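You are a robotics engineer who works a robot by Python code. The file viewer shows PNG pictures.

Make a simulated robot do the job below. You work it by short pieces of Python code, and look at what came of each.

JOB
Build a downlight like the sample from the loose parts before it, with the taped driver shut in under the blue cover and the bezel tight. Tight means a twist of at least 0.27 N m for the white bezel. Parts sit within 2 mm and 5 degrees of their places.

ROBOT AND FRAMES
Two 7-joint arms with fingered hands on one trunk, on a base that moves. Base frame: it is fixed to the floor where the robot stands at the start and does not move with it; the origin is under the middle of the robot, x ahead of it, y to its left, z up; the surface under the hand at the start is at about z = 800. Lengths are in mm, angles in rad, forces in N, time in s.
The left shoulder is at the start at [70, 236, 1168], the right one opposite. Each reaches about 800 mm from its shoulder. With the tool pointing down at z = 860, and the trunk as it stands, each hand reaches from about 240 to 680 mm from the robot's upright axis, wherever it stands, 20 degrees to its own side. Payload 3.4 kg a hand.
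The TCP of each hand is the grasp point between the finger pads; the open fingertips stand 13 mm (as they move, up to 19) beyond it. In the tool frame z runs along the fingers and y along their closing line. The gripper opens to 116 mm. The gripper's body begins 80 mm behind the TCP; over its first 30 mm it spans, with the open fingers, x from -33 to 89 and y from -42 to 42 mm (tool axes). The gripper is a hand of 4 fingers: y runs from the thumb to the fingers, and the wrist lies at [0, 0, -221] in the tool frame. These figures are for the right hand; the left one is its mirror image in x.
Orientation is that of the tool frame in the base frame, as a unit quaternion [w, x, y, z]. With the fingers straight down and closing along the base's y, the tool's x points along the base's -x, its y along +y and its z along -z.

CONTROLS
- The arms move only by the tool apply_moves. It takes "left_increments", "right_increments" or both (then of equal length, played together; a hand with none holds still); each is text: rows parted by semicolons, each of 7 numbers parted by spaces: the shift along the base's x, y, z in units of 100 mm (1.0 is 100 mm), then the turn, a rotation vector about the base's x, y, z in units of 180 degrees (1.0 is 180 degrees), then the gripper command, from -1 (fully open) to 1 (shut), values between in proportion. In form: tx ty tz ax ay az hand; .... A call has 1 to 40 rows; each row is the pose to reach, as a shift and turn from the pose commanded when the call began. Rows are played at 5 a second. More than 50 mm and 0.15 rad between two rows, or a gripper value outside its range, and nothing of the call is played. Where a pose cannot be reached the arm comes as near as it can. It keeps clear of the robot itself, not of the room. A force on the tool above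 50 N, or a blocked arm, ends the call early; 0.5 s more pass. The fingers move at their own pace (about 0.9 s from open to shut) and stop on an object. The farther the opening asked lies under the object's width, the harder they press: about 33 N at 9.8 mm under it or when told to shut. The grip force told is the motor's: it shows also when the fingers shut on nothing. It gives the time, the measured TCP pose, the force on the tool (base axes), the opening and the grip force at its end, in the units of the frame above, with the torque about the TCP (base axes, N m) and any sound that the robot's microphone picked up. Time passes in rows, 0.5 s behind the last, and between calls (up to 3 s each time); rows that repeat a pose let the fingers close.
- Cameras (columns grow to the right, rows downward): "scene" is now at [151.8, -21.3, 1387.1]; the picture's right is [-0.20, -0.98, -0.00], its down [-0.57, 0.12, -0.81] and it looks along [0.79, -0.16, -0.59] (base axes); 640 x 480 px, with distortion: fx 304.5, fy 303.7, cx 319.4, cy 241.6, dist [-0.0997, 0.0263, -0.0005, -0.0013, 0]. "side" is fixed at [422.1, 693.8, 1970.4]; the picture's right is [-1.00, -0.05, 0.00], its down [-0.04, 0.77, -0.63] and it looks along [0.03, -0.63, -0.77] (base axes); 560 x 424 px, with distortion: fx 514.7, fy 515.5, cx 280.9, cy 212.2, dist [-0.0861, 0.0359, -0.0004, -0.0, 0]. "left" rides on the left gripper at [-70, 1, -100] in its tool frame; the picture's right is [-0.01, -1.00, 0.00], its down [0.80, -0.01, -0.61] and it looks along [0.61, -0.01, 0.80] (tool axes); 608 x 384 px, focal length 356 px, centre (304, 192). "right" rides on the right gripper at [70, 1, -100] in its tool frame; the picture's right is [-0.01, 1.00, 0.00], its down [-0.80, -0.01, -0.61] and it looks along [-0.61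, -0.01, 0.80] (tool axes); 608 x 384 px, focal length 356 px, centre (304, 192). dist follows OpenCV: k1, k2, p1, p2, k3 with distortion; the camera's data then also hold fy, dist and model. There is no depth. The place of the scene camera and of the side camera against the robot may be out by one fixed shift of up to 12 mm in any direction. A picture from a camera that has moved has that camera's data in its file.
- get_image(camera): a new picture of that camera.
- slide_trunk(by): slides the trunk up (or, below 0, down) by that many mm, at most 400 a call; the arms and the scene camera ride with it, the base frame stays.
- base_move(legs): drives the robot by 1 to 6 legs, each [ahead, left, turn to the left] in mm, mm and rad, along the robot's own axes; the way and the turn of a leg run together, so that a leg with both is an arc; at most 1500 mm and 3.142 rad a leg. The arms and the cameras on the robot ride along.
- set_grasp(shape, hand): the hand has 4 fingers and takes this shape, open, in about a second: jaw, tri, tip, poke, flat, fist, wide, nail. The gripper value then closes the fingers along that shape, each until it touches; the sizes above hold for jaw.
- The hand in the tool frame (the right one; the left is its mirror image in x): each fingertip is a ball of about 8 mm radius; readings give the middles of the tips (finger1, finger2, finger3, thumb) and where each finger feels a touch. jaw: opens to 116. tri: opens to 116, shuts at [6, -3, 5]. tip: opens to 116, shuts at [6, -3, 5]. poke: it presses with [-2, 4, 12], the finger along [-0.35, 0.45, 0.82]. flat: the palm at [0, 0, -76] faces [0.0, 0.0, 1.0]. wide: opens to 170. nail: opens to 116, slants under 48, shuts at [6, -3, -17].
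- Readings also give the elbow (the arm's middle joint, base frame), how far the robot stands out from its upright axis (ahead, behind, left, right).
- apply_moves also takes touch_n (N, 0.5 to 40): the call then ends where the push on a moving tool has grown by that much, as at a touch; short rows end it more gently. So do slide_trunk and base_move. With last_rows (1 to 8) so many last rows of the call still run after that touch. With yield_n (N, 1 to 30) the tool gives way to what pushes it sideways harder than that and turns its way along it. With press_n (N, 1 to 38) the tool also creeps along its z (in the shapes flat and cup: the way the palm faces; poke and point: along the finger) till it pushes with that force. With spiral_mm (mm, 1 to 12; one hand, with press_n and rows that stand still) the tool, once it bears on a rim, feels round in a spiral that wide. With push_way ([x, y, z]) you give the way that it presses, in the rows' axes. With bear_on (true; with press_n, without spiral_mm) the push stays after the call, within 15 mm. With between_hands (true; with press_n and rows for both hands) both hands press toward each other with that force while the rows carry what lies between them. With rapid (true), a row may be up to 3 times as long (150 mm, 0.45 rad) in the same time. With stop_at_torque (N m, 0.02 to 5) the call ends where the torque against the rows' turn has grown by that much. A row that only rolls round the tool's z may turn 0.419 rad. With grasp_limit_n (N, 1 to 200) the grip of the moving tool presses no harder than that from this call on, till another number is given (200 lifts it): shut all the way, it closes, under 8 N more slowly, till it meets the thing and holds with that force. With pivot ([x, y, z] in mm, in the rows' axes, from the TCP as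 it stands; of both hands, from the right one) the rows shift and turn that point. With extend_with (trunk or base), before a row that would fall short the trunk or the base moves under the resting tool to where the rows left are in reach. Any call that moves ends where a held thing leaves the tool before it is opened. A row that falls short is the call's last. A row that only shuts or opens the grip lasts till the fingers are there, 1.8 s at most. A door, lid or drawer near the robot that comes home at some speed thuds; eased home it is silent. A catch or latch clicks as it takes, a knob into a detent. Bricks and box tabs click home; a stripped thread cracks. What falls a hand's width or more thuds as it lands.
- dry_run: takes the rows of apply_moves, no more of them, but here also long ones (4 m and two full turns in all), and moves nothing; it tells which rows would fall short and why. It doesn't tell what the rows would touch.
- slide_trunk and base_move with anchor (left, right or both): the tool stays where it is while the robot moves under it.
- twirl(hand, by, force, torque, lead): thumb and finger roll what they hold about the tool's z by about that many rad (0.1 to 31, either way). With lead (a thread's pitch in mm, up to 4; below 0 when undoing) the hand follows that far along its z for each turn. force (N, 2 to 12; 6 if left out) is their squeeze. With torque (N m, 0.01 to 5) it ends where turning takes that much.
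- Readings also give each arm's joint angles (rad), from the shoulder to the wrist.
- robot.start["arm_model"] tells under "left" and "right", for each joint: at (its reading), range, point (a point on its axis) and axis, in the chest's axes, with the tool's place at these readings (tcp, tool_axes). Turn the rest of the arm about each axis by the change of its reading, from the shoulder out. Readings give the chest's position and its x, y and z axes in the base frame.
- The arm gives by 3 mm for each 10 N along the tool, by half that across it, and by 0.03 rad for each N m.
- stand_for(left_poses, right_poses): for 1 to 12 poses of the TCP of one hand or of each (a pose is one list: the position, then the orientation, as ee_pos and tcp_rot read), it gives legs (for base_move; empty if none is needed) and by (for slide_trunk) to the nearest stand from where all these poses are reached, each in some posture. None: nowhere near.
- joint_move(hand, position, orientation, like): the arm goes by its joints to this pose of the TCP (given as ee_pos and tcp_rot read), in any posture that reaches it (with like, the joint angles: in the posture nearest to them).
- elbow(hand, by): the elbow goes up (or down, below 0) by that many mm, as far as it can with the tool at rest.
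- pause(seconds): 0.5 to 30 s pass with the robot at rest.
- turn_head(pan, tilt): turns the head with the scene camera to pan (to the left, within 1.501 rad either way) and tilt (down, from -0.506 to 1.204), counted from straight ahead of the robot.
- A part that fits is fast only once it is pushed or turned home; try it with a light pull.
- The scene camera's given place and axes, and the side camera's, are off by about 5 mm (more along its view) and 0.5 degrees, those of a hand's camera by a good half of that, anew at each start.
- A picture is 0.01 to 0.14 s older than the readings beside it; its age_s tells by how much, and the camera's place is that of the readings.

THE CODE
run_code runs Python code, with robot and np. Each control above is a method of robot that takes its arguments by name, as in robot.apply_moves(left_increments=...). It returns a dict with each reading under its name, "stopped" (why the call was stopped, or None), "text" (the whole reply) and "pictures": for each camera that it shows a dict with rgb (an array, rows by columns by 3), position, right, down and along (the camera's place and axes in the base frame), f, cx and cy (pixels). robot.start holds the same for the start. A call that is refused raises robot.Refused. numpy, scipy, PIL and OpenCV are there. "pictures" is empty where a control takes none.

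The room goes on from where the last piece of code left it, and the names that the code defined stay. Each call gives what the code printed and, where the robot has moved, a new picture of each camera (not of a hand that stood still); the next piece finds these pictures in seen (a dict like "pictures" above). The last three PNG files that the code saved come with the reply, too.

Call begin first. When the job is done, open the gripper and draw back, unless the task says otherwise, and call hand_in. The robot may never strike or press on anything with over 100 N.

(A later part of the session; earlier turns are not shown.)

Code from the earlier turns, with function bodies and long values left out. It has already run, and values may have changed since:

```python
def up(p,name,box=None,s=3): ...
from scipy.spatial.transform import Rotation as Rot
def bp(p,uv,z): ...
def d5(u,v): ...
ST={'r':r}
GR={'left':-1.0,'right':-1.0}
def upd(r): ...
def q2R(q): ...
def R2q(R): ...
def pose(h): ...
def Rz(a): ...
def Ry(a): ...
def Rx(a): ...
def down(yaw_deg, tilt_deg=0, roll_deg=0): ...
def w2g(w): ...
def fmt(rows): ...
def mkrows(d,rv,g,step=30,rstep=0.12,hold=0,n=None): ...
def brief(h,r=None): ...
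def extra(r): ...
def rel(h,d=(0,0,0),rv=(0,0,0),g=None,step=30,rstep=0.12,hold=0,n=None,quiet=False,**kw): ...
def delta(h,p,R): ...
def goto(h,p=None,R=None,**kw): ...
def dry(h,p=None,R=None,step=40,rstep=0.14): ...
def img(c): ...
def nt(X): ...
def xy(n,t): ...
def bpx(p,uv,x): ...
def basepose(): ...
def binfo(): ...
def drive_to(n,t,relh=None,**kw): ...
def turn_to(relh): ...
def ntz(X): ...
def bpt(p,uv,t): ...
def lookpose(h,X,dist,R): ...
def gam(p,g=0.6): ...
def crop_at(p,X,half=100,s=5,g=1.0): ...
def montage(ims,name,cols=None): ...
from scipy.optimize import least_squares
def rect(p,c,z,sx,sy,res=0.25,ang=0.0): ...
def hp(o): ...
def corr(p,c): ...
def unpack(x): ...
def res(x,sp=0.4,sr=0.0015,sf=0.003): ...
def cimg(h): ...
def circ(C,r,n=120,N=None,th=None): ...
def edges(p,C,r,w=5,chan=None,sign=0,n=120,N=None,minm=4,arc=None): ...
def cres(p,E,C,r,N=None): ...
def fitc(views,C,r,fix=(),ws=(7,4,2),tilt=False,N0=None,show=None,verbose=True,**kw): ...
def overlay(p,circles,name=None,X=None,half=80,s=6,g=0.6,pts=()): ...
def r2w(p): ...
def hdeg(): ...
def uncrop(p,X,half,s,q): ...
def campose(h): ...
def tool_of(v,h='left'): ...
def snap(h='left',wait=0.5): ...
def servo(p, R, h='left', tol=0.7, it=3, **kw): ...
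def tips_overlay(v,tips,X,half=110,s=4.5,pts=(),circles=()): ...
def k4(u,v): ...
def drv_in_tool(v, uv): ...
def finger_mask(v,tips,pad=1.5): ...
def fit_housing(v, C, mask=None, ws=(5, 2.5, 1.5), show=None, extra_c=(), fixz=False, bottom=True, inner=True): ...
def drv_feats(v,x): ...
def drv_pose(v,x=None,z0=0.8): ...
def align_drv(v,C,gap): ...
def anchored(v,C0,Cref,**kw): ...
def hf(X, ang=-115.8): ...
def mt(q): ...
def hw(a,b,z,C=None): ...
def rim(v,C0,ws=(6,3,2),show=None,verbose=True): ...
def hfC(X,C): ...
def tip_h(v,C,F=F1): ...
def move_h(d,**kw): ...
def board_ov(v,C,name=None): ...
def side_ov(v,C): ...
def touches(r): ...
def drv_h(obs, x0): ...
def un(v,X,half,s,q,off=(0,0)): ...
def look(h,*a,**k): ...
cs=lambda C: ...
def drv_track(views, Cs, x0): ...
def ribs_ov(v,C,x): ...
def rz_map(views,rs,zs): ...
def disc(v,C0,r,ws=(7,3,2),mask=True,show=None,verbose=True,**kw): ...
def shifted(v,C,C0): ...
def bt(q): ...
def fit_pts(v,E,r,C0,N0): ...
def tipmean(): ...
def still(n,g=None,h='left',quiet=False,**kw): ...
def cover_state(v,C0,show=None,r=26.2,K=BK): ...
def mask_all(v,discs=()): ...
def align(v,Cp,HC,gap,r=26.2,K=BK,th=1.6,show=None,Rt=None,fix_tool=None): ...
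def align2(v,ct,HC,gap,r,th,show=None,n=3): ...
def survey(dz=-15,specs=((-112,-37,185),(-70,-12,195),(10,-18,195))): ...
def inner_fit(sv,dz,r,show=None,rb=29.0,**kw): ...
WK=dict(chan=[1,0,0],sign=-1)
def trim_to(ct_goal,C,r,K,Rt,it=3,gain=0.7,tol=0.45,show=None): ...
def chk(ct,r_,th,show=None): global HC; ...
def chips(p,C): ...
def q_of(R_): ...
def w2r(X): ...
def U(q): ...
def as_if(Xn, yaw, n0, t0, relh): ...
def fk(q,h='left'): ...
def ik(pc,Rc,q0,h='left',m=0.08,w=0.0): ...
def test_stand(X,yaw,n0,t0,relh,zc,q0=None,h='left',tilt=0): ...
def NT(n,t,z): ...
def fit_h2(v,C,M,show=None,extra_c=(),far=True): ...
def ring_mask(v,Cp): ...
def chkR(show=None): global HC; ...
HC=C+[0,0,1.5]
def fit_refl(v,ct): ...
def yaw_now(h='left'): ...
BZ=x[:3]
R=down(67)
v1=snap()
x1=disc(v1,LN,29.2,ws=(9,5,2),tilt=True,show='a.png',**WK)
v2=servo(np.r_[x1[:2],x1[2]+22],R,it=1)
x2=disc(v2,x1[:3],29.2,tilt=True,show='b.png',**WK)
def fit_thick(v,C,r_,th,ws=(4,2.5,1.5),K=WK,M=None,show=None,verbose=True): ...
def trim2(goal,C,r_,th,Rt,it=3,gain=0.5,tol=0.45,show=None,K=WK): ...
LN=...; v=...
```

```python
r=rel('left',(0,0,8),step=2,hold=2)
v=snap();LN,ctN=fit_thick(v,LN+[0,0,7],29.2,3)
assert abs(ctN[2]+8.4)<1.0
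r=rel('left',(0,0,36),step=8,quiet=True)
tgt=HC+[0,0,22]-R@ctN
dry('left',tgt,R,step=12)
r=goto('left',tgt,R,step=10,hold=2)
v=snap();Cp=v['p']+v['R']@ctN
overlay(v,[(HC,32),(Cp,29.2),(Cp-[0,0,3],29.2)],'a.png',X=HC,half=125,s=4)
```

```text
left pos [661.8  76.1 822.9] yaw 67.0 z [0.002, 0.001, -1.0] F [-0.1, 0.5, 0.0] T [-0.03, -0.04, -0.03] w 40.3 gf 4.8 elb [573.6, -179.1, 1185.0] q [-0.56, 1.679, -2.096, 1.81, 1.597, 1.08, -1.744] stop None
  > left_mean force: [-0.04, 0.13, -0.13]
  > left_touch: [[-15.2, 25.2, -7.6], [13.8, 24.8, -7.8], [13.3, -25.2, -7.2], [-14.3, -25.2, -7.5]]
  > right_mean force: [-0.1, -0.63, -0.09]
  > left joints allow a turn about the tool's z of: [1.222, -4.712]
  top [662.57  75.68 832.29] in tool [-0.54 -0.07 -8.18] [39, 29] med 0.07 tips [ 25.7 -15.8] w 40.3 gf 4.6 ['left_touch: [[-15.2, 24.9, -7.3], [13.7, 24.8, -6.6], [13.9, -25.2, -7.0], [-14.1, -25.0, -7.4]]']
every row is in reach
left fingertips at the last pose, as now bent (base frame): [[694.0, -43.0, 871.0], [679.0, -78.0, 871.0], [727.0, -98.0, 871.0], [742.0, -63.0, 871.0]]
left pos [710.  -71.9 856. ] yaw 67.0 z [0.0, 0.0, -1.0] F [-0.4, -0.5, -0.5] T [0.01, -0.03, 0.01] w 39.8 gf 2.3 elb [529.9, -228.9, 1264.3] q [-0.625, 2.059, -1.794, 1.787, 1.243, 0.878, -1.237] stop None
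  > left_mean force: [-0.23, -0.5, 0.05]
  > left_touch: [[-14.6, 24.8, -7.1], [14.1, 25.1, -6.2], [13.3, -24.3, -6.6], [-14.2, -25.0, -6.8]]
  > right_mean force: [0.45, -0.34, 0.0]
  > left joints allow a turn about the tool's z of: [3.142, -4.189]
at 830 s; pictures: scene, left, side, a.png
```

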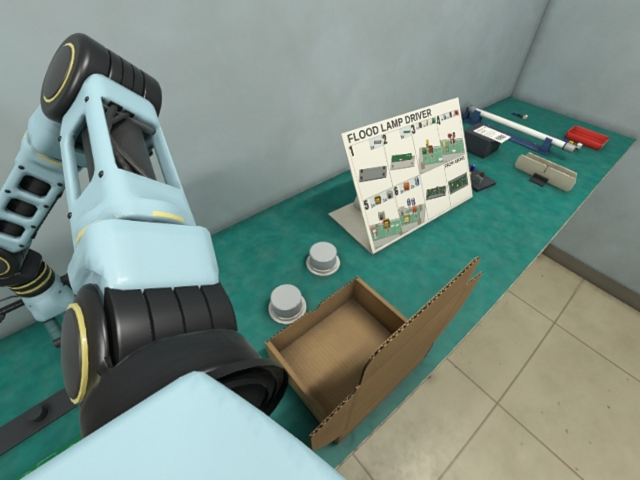

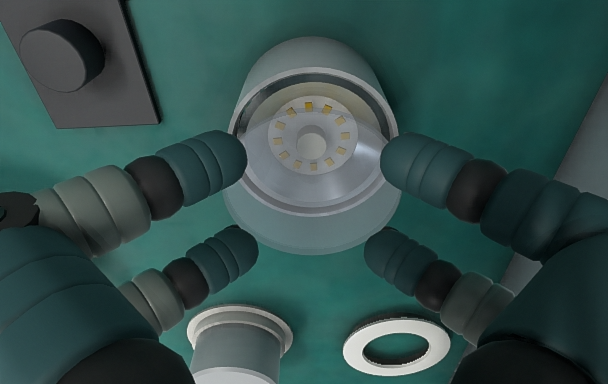

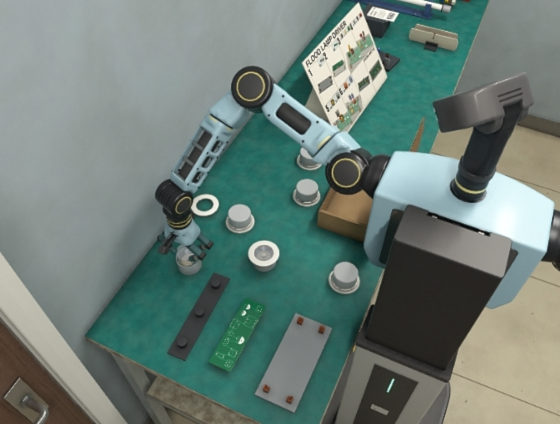

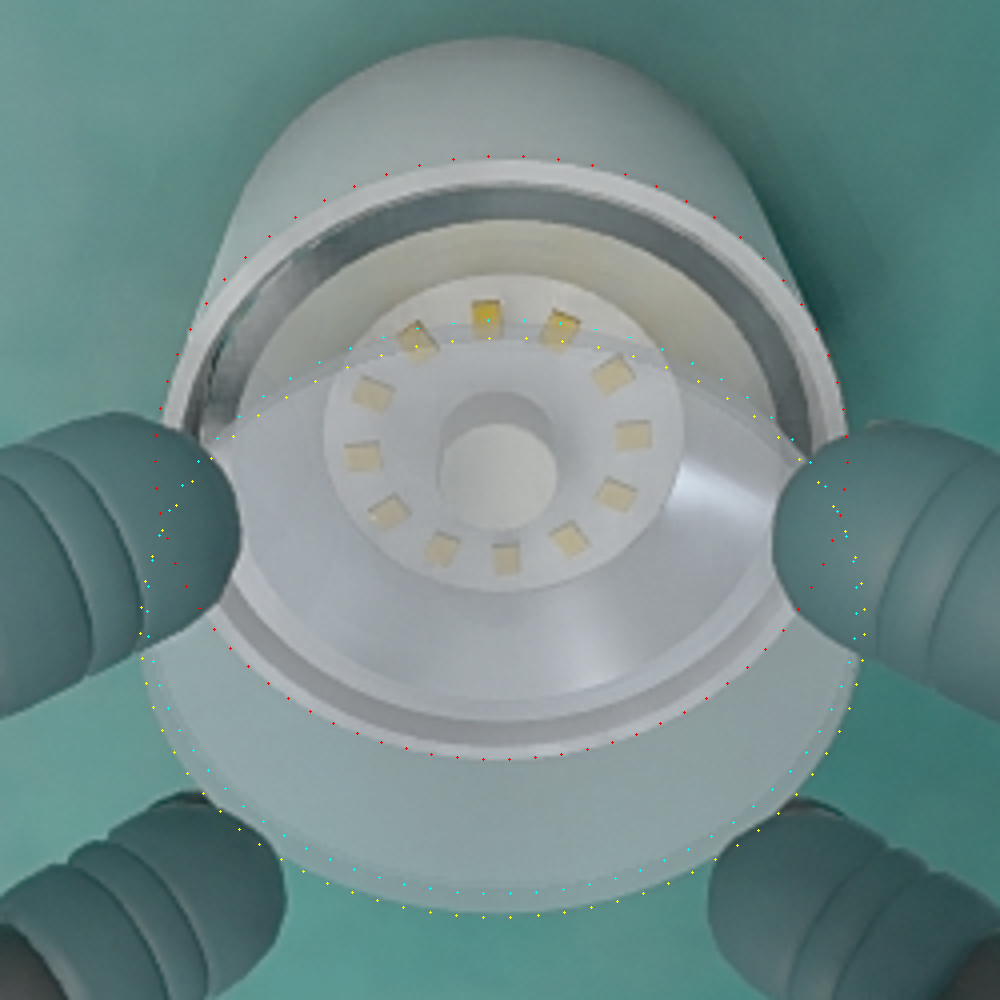

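```python
def chkN(show=None,refit=False):
    global HC,ctN
    v=snap();M=finger_mask(v,ST['r']['left_fingertips'])
    if refit:
        Cp,ct_=fit_thick(v,v['p']+v['R']@ctN,29.2,3,ws=(2.5,1.5),K=dict(chan=[0.3,-0.8,1.0],sign=-1),verbose=True)
    Cp=v['p']+v['R']@ctN
    HC=fit_h2(v,HC,M,show,[(Cp,29.2),(Cp-[0,0,3],29.2)]);o=v['R'].T@(HC-Cp)
    print('  housing minus part (tool):',o,'tilt',v['R'][:,2],ST['r']['left_wrist_force'],ST['r']['left_grasp_force']);return v,o
v,o=chkN(refit=True)
r=rel('left',v['R']@(o-[0,0,7]),step=4,hold=2,quiet=True)
v,o=chkN('a.png',refit=True)
up(gam(v,0.7),'b.png',box=(200,80,430,280),s=6)
```

```text
top [709.94 -72.28 862.69] in tool [ 0.17 -0.12 -7.06] [42, 23] med 0.29 tips [ 26.2 -15.5] w 39.8 gf 2.9 ['left_touch: [[-14.4, 24.7, -7.3], [13.9, 25.8, -7.0], [14.4, -25.1, -6.6], [-13.4, -25.4, -6.8]]']
housing [711.13 -70.06 840.33] [63, 110, 49] 2 med 0.18 inl 0.86
  housing minus part (tool): [-1.75 -0.3  23.49] tilt [ 0.  0. -1.] [-0.2, 0.4, -0.2] 2.9
  top [711.12 -69.99 844.95] in tool [-0.01  0.07 -7.28] [40, 30] med 0.24 tips [ 26.2 -15.5] w 39.8 gf 2.8 ['left_touch: [[-13.7, 25.1, -7.2], [14.3, 25.1, -6.6], [14.0, -25.9, -6.2], [-13.8, -25.1, -6.8]]']
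housing [710.69 -69.65 839.78] [55, 90, 50] 9 med 0.25 inl 0.92
  housing minus part (tool): [0.39 0.67 6.07] tilt [ 0.  0. -1.] [-0.6, 0.0, 0.6] 2.8
at 833 s; pictures: scene, left, side, a.png, b.png
```

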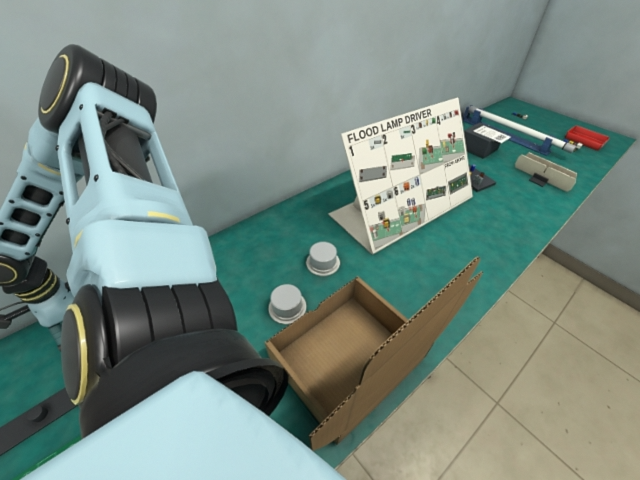

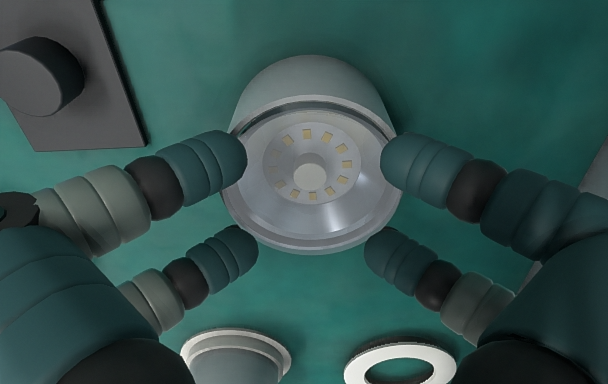

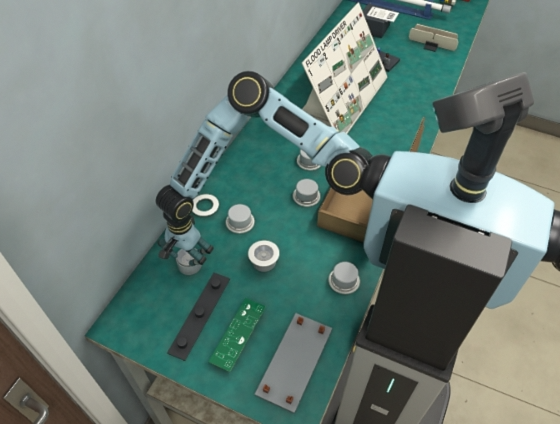

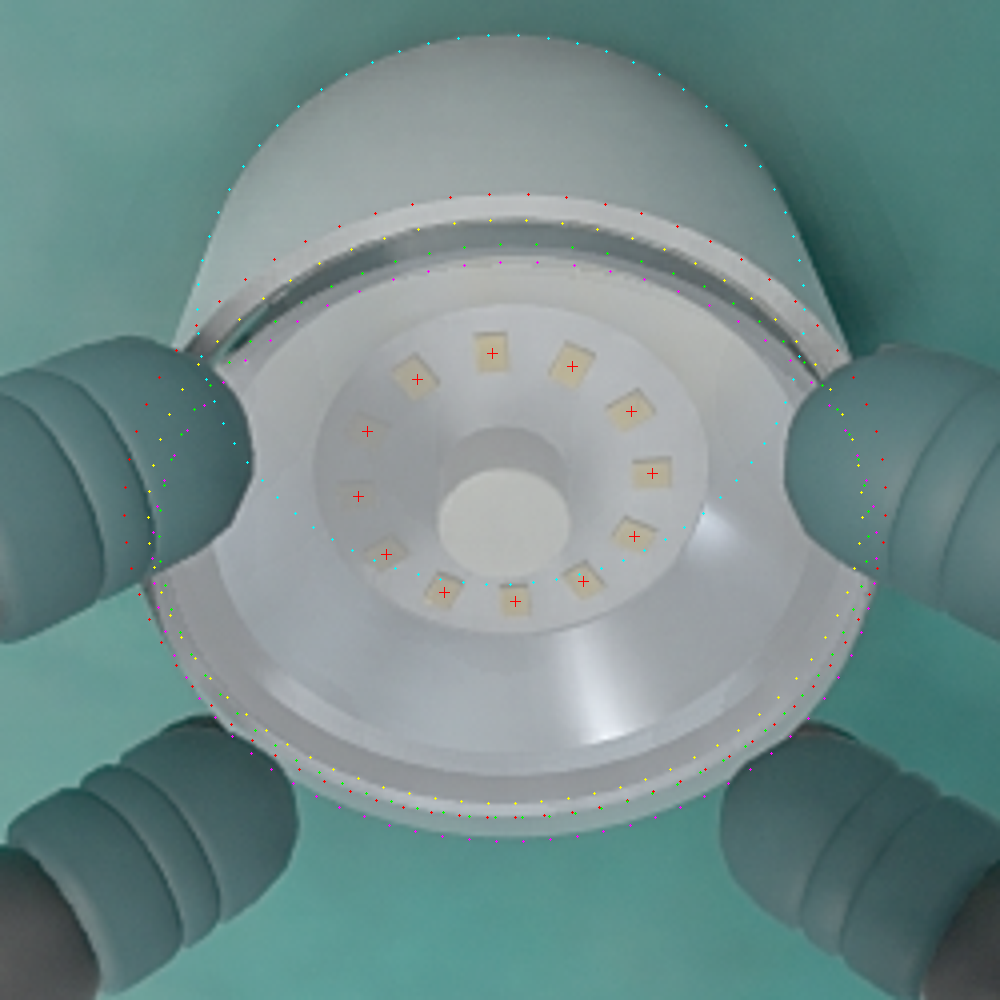

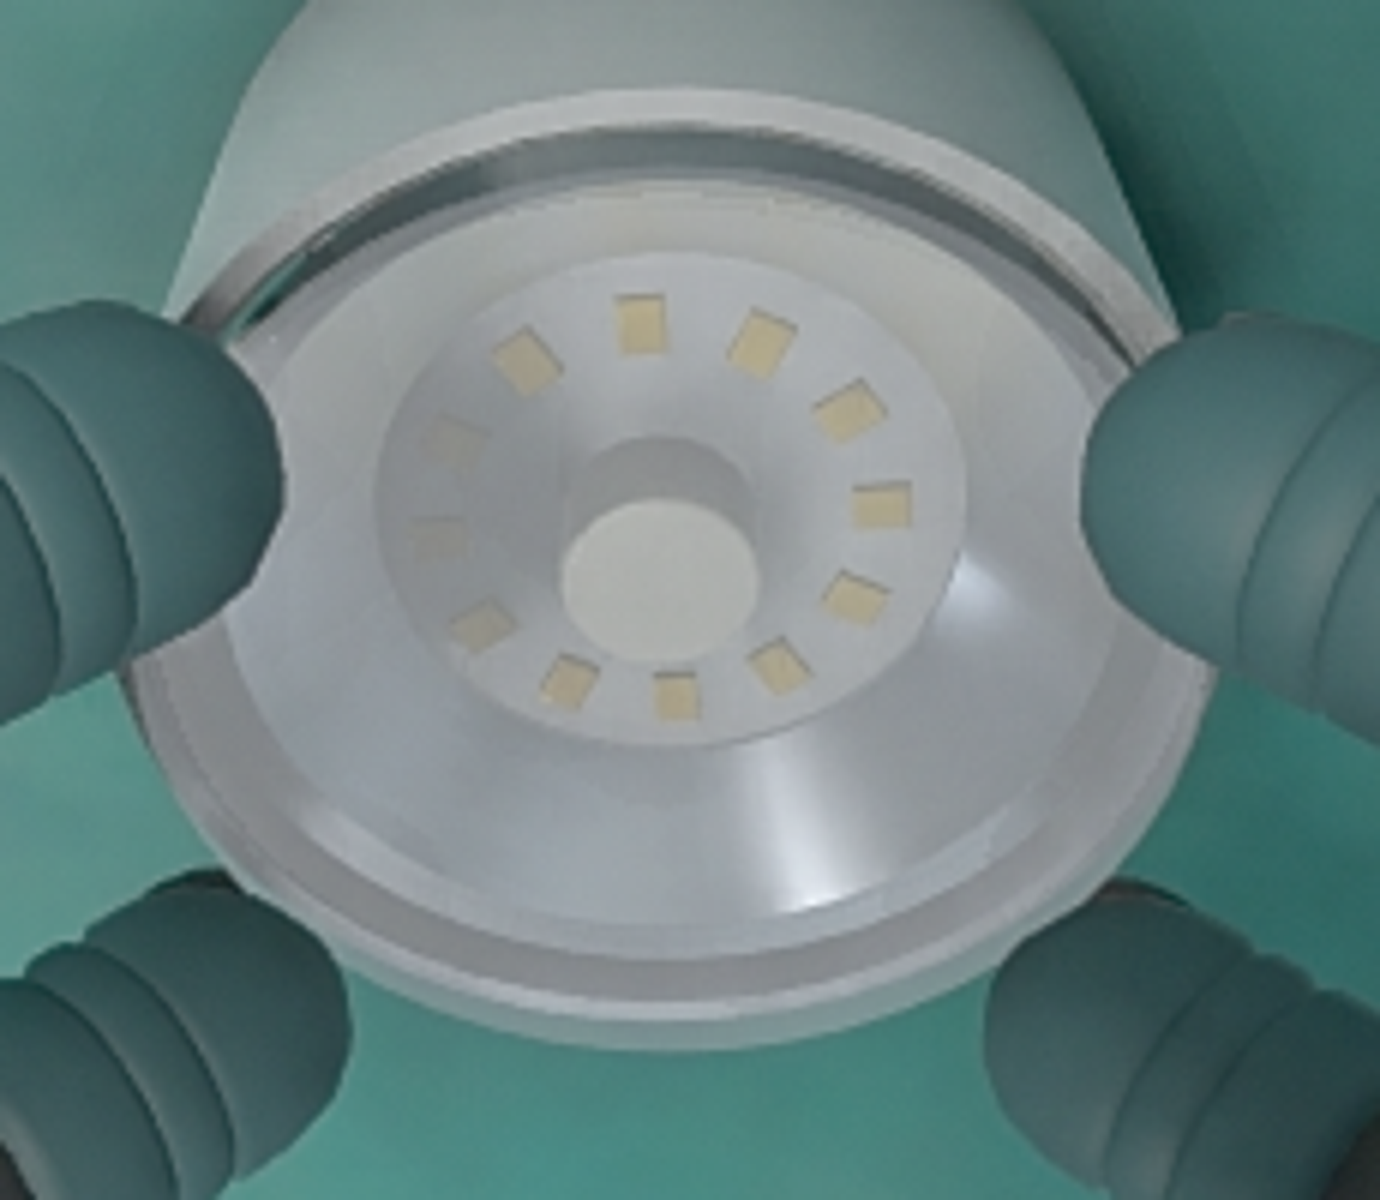

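```python
ctN=np.array([-0.3,0.0,-7.6])
r=rel('left',v['R']@np.array([0.1,0.45,1.0]),n=1,hold=2,quiet=True)
v,o=chkN()
if np.hypot(*o[:2])>0.4:
    r=rel('left',v['R']@np.r_[o[:2]*0.5,0],n=1,hold=2,quiet=True);v,o=chkN()
r=rel('left',(0,0,-4),step=0.5,touch_n=1.5)
v,o=chkN('a.png')
up(gam(v,0.7),'b.png',box=(200,80,430,280),s=6)
```

```text
housing [710.8  -69.47 840.98] [56, 90, 50] 9 med 0.22 inl 0.92
  housing minus part (tool): [-0.51 -0.01  4.52] tilt [ 0.  0. -1.] [-0.8, -0.5, 0.4] 2.5
housing [710.81 -69.5  840.98] [55, 90, 50] 9 med 0.22 inl 0.94
  housing minus part (tool): [-0.49 -0.03  4.52] tilt [ 0.  0. -1.] [0.3, 0.2, -0.6] 2.8
left pos [711.9 -70.1 834.6] yaw 67.0 z [0.002, 0.001, -1.0] F [-0.2, -0.8, 0.0] T [0.01, -0.02, -0.06] w 40.4 gf 4.1 elb [536.6, -223.7, 1254.7] q [-0.606, 2.007, -1.772, 1.756, 1.262, 0.834, -1.25] stop None
  > left_touch: [[-14.6, 24.9, -6.2], [13.9, 24.7, -6.8], [13.8, -24.2, -7.1], [-13.6, -24.7, -7.6]]
  > left joints allow a turn about the tool's z of: [1.745, -4.189]
housing [712.14 -69.04 840.22] [55, 79, 49] 9 med 0.25 inl 0.88
  housing minus part (tool): [-0.39 -0.2   0.47] tilt [ 0.  0. -1.] [0.4, -1.0, -0.3] 4.5
at 837 s; pictures: scene, left, side, a.png, b.png
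```

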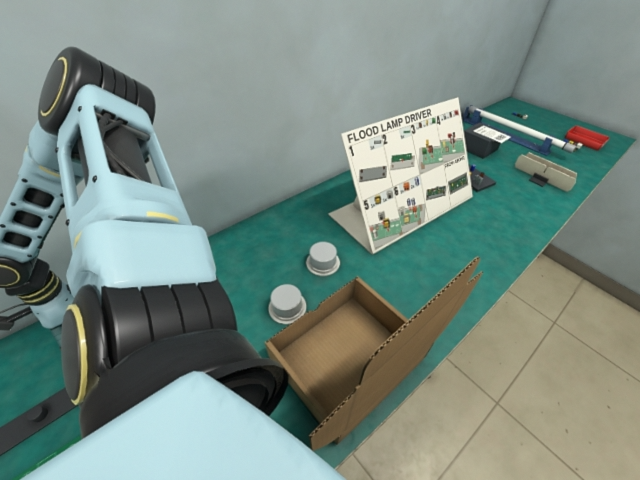

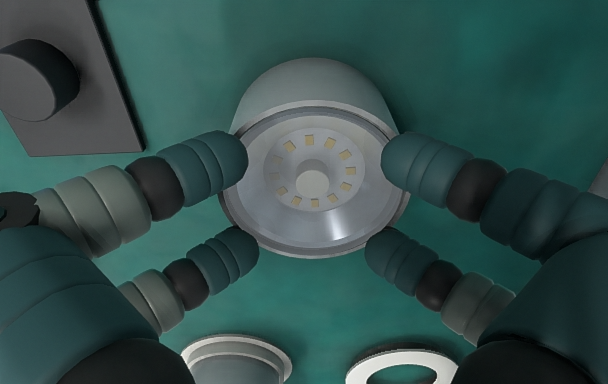

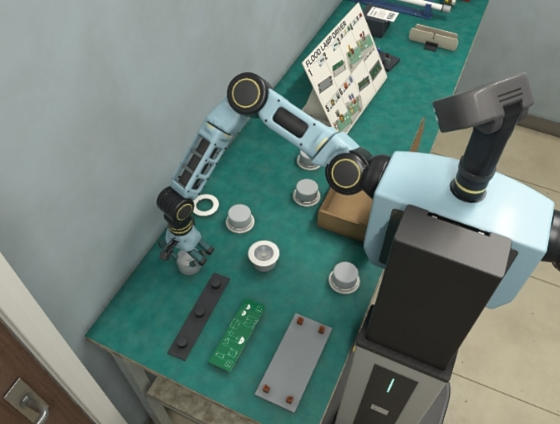

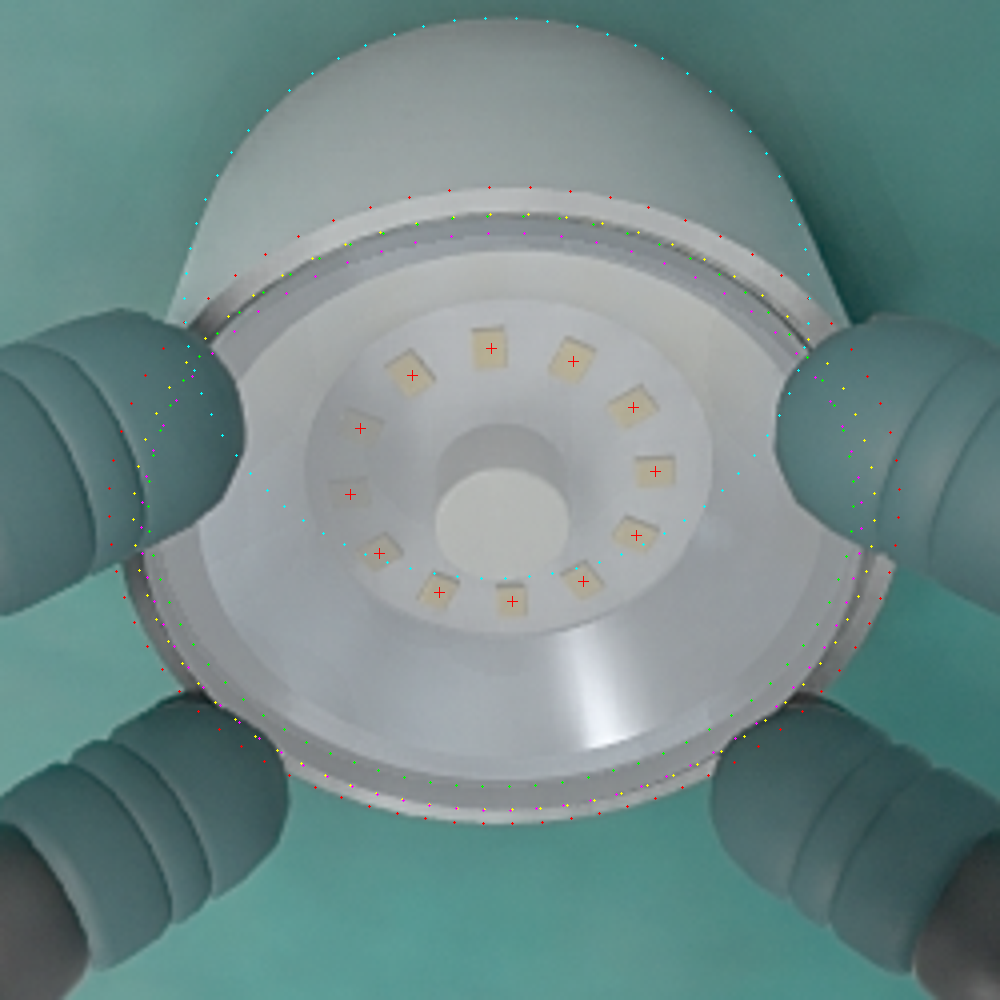

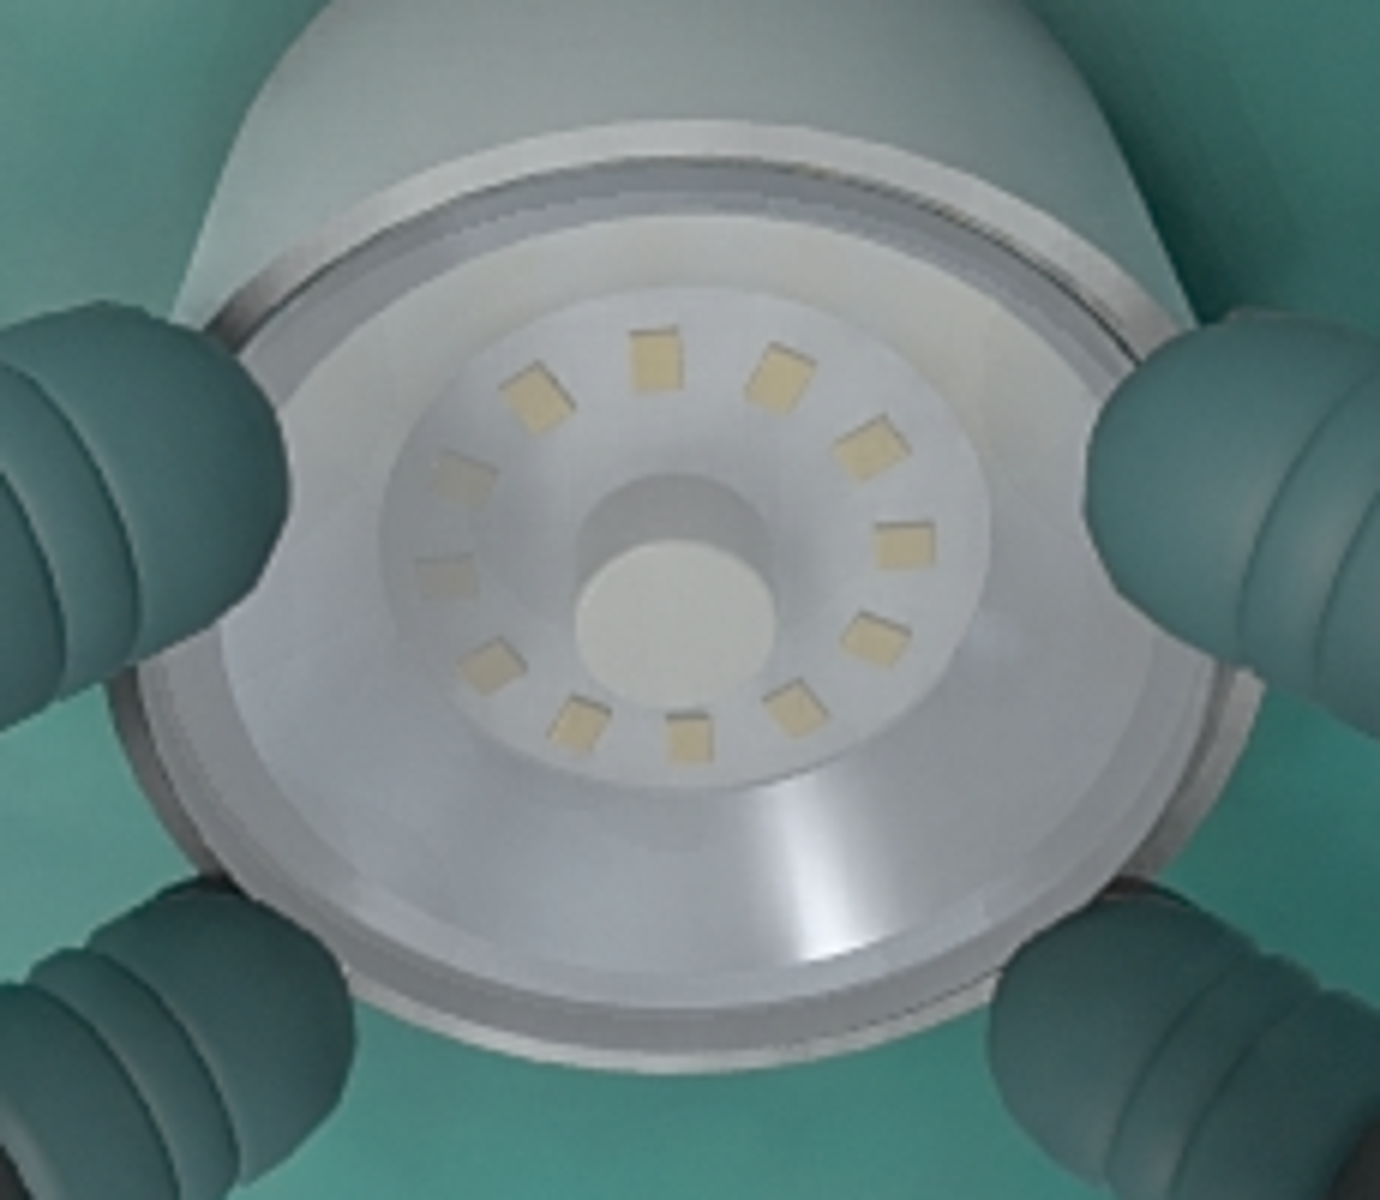

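```python
r=still(4,g=w2g(44),grasp_limit_n=200)
r=rel('left',(0,0,10),step=2,quiet=True)
r=rel('left',(0,0,25),step=12,quiet=True)
still(3,g=-1,quiet=True)
HC[2]=840.6
vs=[snap()]
for yaw in(140,215):
    r=rel('left',(0,0,0),(0,0,np.radians(yaw-yaw_now()%360)),rstep=0.2,hold=1,quiet=True);vs.append(snap())
Cs=[rim(v,HC) for v in vs];HC[:2]=np.mean(Cs,0)[:2]
svr=[shifted(v,C,HC) for v,C in zip(vs,Cs)]
montage([crop_at(p,HC-[0,0,5],95,3.4,0.7) for p in svr],'m.png',3)
brief('left')
```

```text
left pos [711.8 -68.9 833.9] yaw 67.0 z [0.002, 0.001, -1.0] F [-1.1, -0.2, 1.8] T [0.0, -0.02, -0.02] w 42.8 gf 0.0 elb [536.7, -223.2, 1254.7] q [-0.606, 2.005, -1.772, 1.756, 1.262, 0.833, -1.251] stop None
  > left_mean force: [-0.04, -0.05, 0.89]
  > left_touch: [-, [14.9, 26.2, -5.5], [17.1, -25.9, -6.0], [-15.8, -25.7, -5.3]]
  > right_mean force: [0.33, -0.12, 0.23]
  > left joints allow a turn about the tool's z of: [1.745, -4.189]
C [712.33 -69.67 840.38] r 32.00  n [119] med 0.07 inl 0.99
C [710.76 -69.07 841.55] r 32.00  n [120] med 0.08 inl 0.98
C [710.63 -69.7  840.7 ] r 32.00  n [120] med 0.07 inl 0.98
left pos [711.5 -69.  868.6] yaw -145.2 z [0.002, 0.007, -1.0] F [-0.7, 0.2, 0.7] T [0.01, 0.02, 0.04] w 115.2 gf 0.1 elb [523.2, -245.9, 1251.4] q [-0.801, 2.066, -1.73, 1.799, 1.312, 0.983, 1.319] stop None
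at 848 s; pictures: scene, left, side, m.png
```

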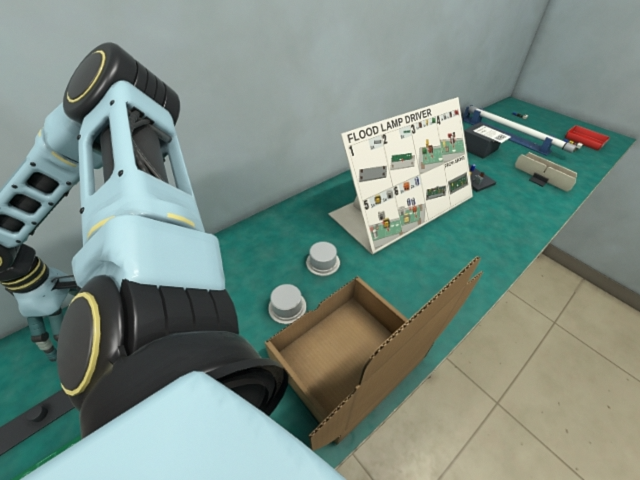

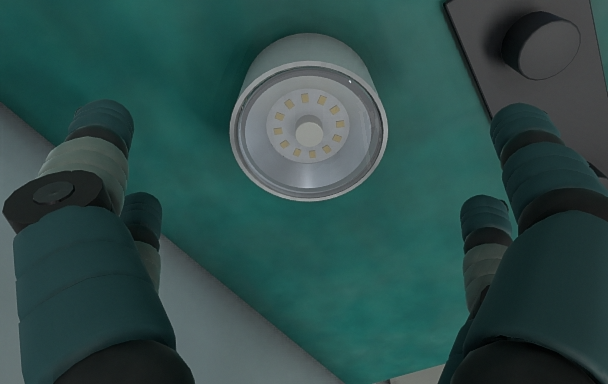

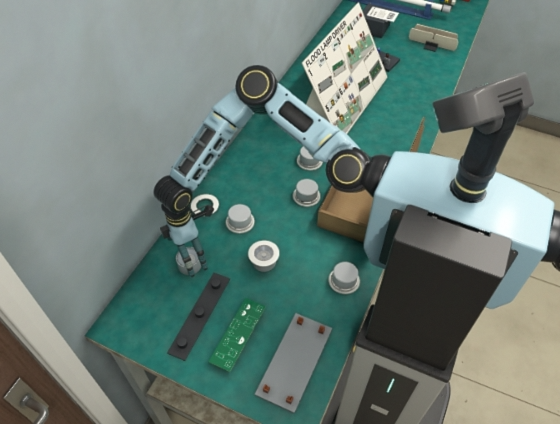

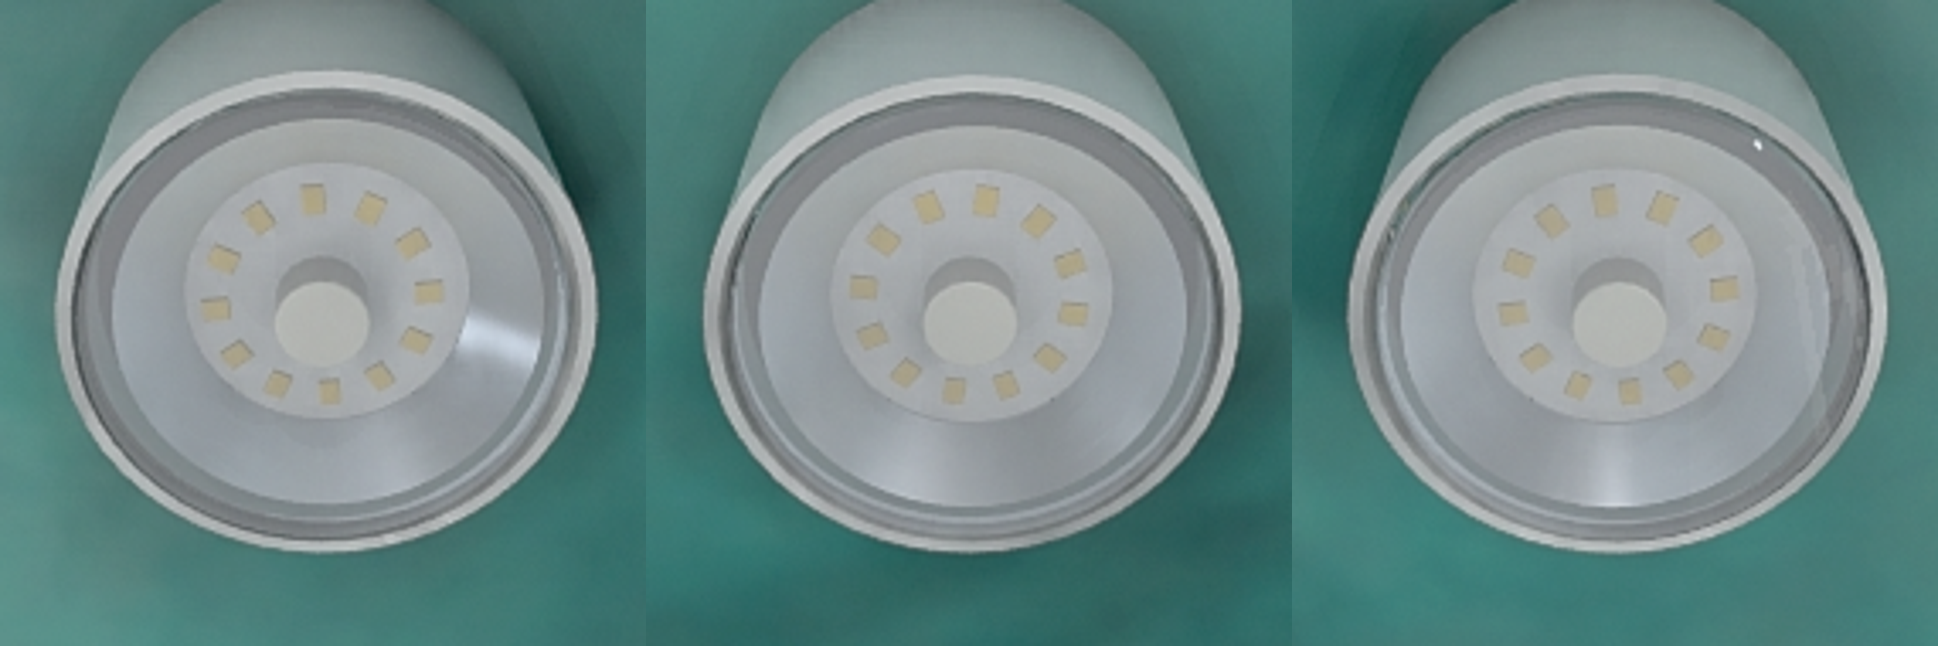

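```python
r=rel('left',(0,0,35),(0,0,np.radians(157.6-yaw_now()%360)),quiet=True)
r=upd(robot.set_grasp(shape='jaw',hand='left'));GR['left']=-1
Rh=down(157.6,18);PN=np.array([-19,0,4.7])
nd=np.r_[xy(1,0),0]
goal=np.r_[BZ[:2],812]-8*nd
dry('left',goal+[0,0,60]-Rh@PN,Rh,step=20)
r=goto('left',NT(720,40,905),down(157.6),step=20,g=w2g(3))
v=snap()
LM=bp(v,(200,20),845)
r=goto('left',goal+[0,0,50]-Rh@PN,Rh,step=15)
v=snap();up(v,'a.png',s=2);print(ST['r']['left_fingertips'],nt(ST['r']['left_elbow'][:2]))
```

```text
every row is in reach
left fingertips at the last pose, as now bent (base frame): [[666.0, -334.0, 872.0], [700.0, -348.0, 884.0], [751.0, -227.0, 883.0], [717.0, -213.0, 872.0]]
left pos [ 681.3 -236.4  905.9] yaw 157.5 z [0.0, -0.0, -1.0] F [0.2, 0.5, 0.4] T [-0.02, 0.0, 0.01] w 45.7 gf 0.1 elb [437.0, -284.5, 1306.8] q [-0.817, 2.456, -1.459, 1.822, 1.052, 0.895, 0.86] stop None
  > left joints allow a turn about the tool's z of: [5.236, -2.269]
left pos [ 703.9 -281.   872.1] yaw 157.3 z [0.286, -0.122, -0.95] F [-0.9, -0.2, 0.2] T [0.0, -0.01, 0.0] w 3.1 gf 0.1 elb [452.6, -269.4, 1320.8] q [-0.66, 2.431, -1.312, 1.911, 1.417, 0.394, 0.531] stop None
  > left joints allow a turn about the tool's z of: [5.76, -2.443]
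[[-18.8, 10.2, 5.2], [19.5, 8.6, 4.6], [18.7, -9.4, 4.2], [-19.1, -9.5, 5.4]] [519.46 -78.36]
at 857 s; pictures: scene, left, side, a.png
```

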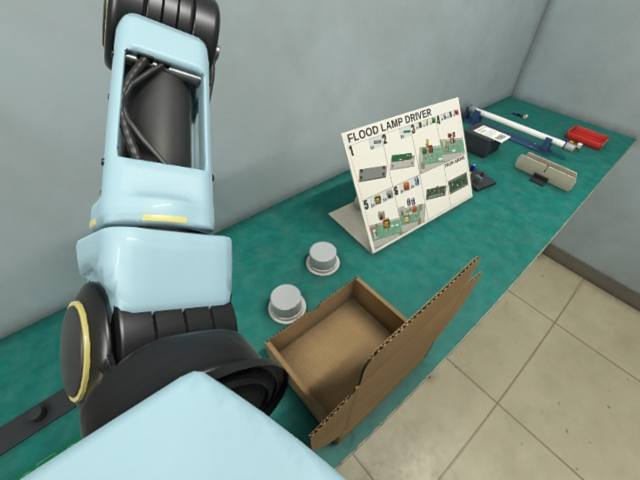

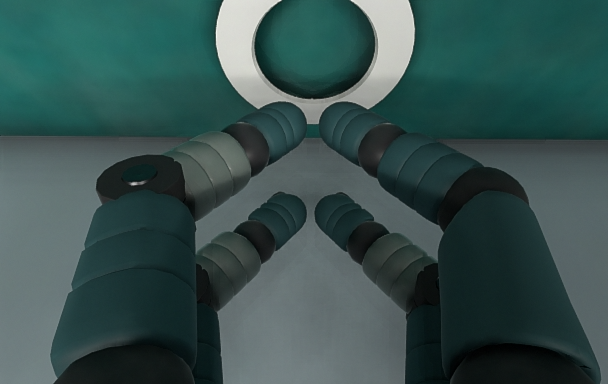

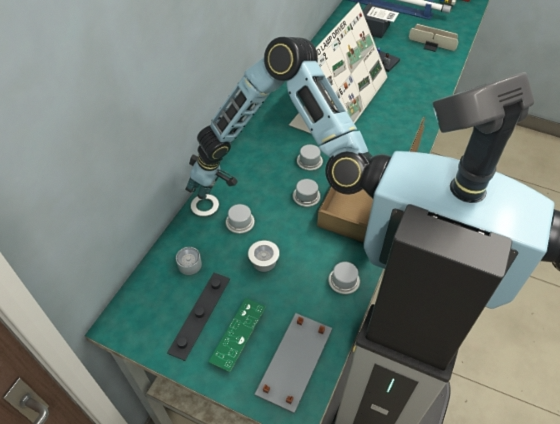

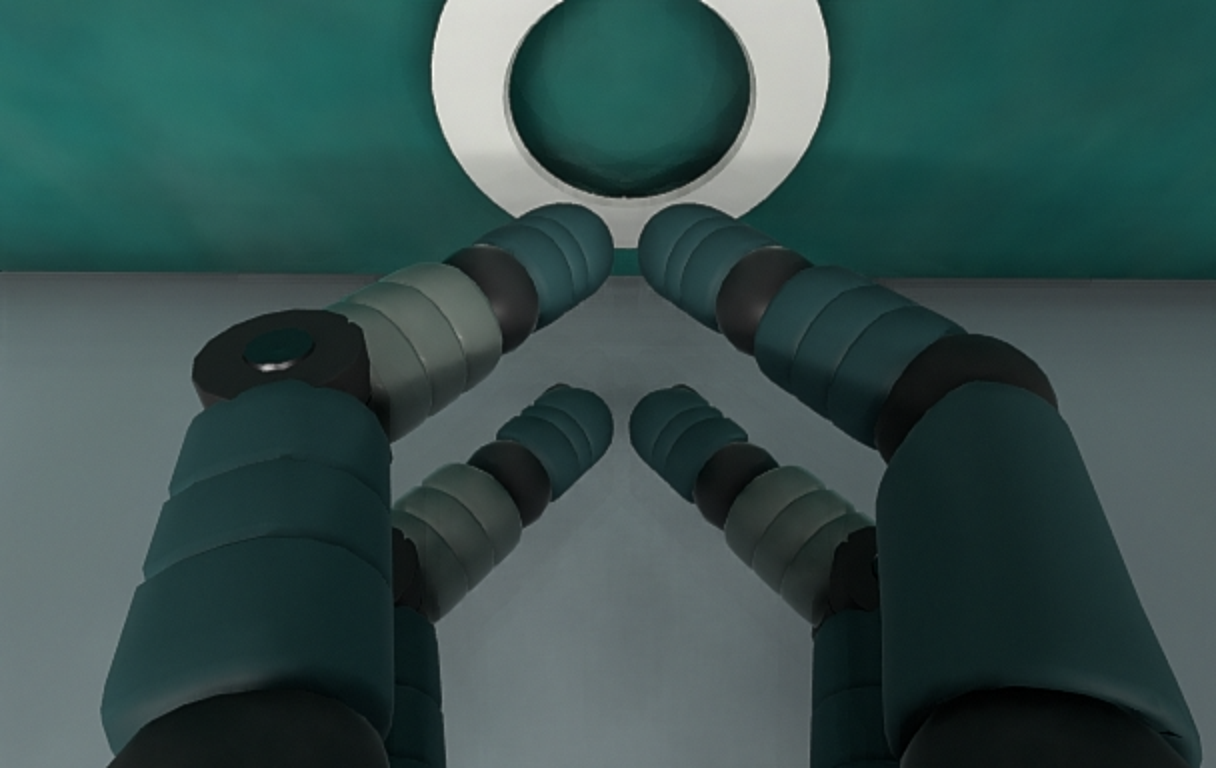

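```python
x=disc(v,BZ,41.4,**WK);BZ[:2]=x[:2]
goal=np.r_[BZ[:2],813]-6*nd
r=rel('left',goal+[0,0,12]-(v['p']+v['R']@PN),step=10,hold=2,quiet=True)
v=snap();x=disc(v,BZ,41.4,**WK);print(v['p']+v['R']@PN-x[:3])
d=np.r_[x[:2],x[2]+3.5]-6*nd-(v['p']+v['R']@PN)
r=rel('left',d,step=2,touch_n=2.0)
v=snap();up(v,'a.png',s=2)
r=rel('left',-(9+22)*nd,step=2,touch_n=4.0)
v=snap();up(v,'b.png',s=2)
```

```text
C [ 699.05 -276.76  808.97] r 41.40  n [48] med 0.07 inl 1.00
C [ 700.1 -277.5  808. ] r 41.40  n [64] med 0.12 inl 0.89
[-5.76  2.33 16.21]
left pos [ 709.7 -280.3  823.1] yaw 157.4 z [0.286, -0.122, -0.95] F [-0.3, 0.2, -0.4] T [0.03, -0.02, -0.01] w 3.1 gf 0.1 elb [490.3, -258.5, 1293.5] q [-0.637, 2.26, -1.234, 1.822, 1.555, 0.281, 0.349] stop None
  > left joints allow a turn about the tool's z of: [5.934, -2.618]
left pos [ 682.8 -269.8  822.9] yaw 157.3 z [0.287, -0.124, -0.95] F [0.9, 0.1, 1.3] T [0.01, 0.01, 0.02] w 3.1 gf 0.2 elb [478.3, -262.9, 1300.0] q [-0.628, 2.307, -1.225, 1.95, 1.855, 0.279, 0.051] stop None
  > left_touch: [[-25.5, 14.7, 3.7], -, -, [-25.4, -15.9, 3.6]]
  > left joints allow a turn about the tool's z of: [3.316, -4.189]
at 866 s; pictures: scene, left, side, a.png, b.png
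```

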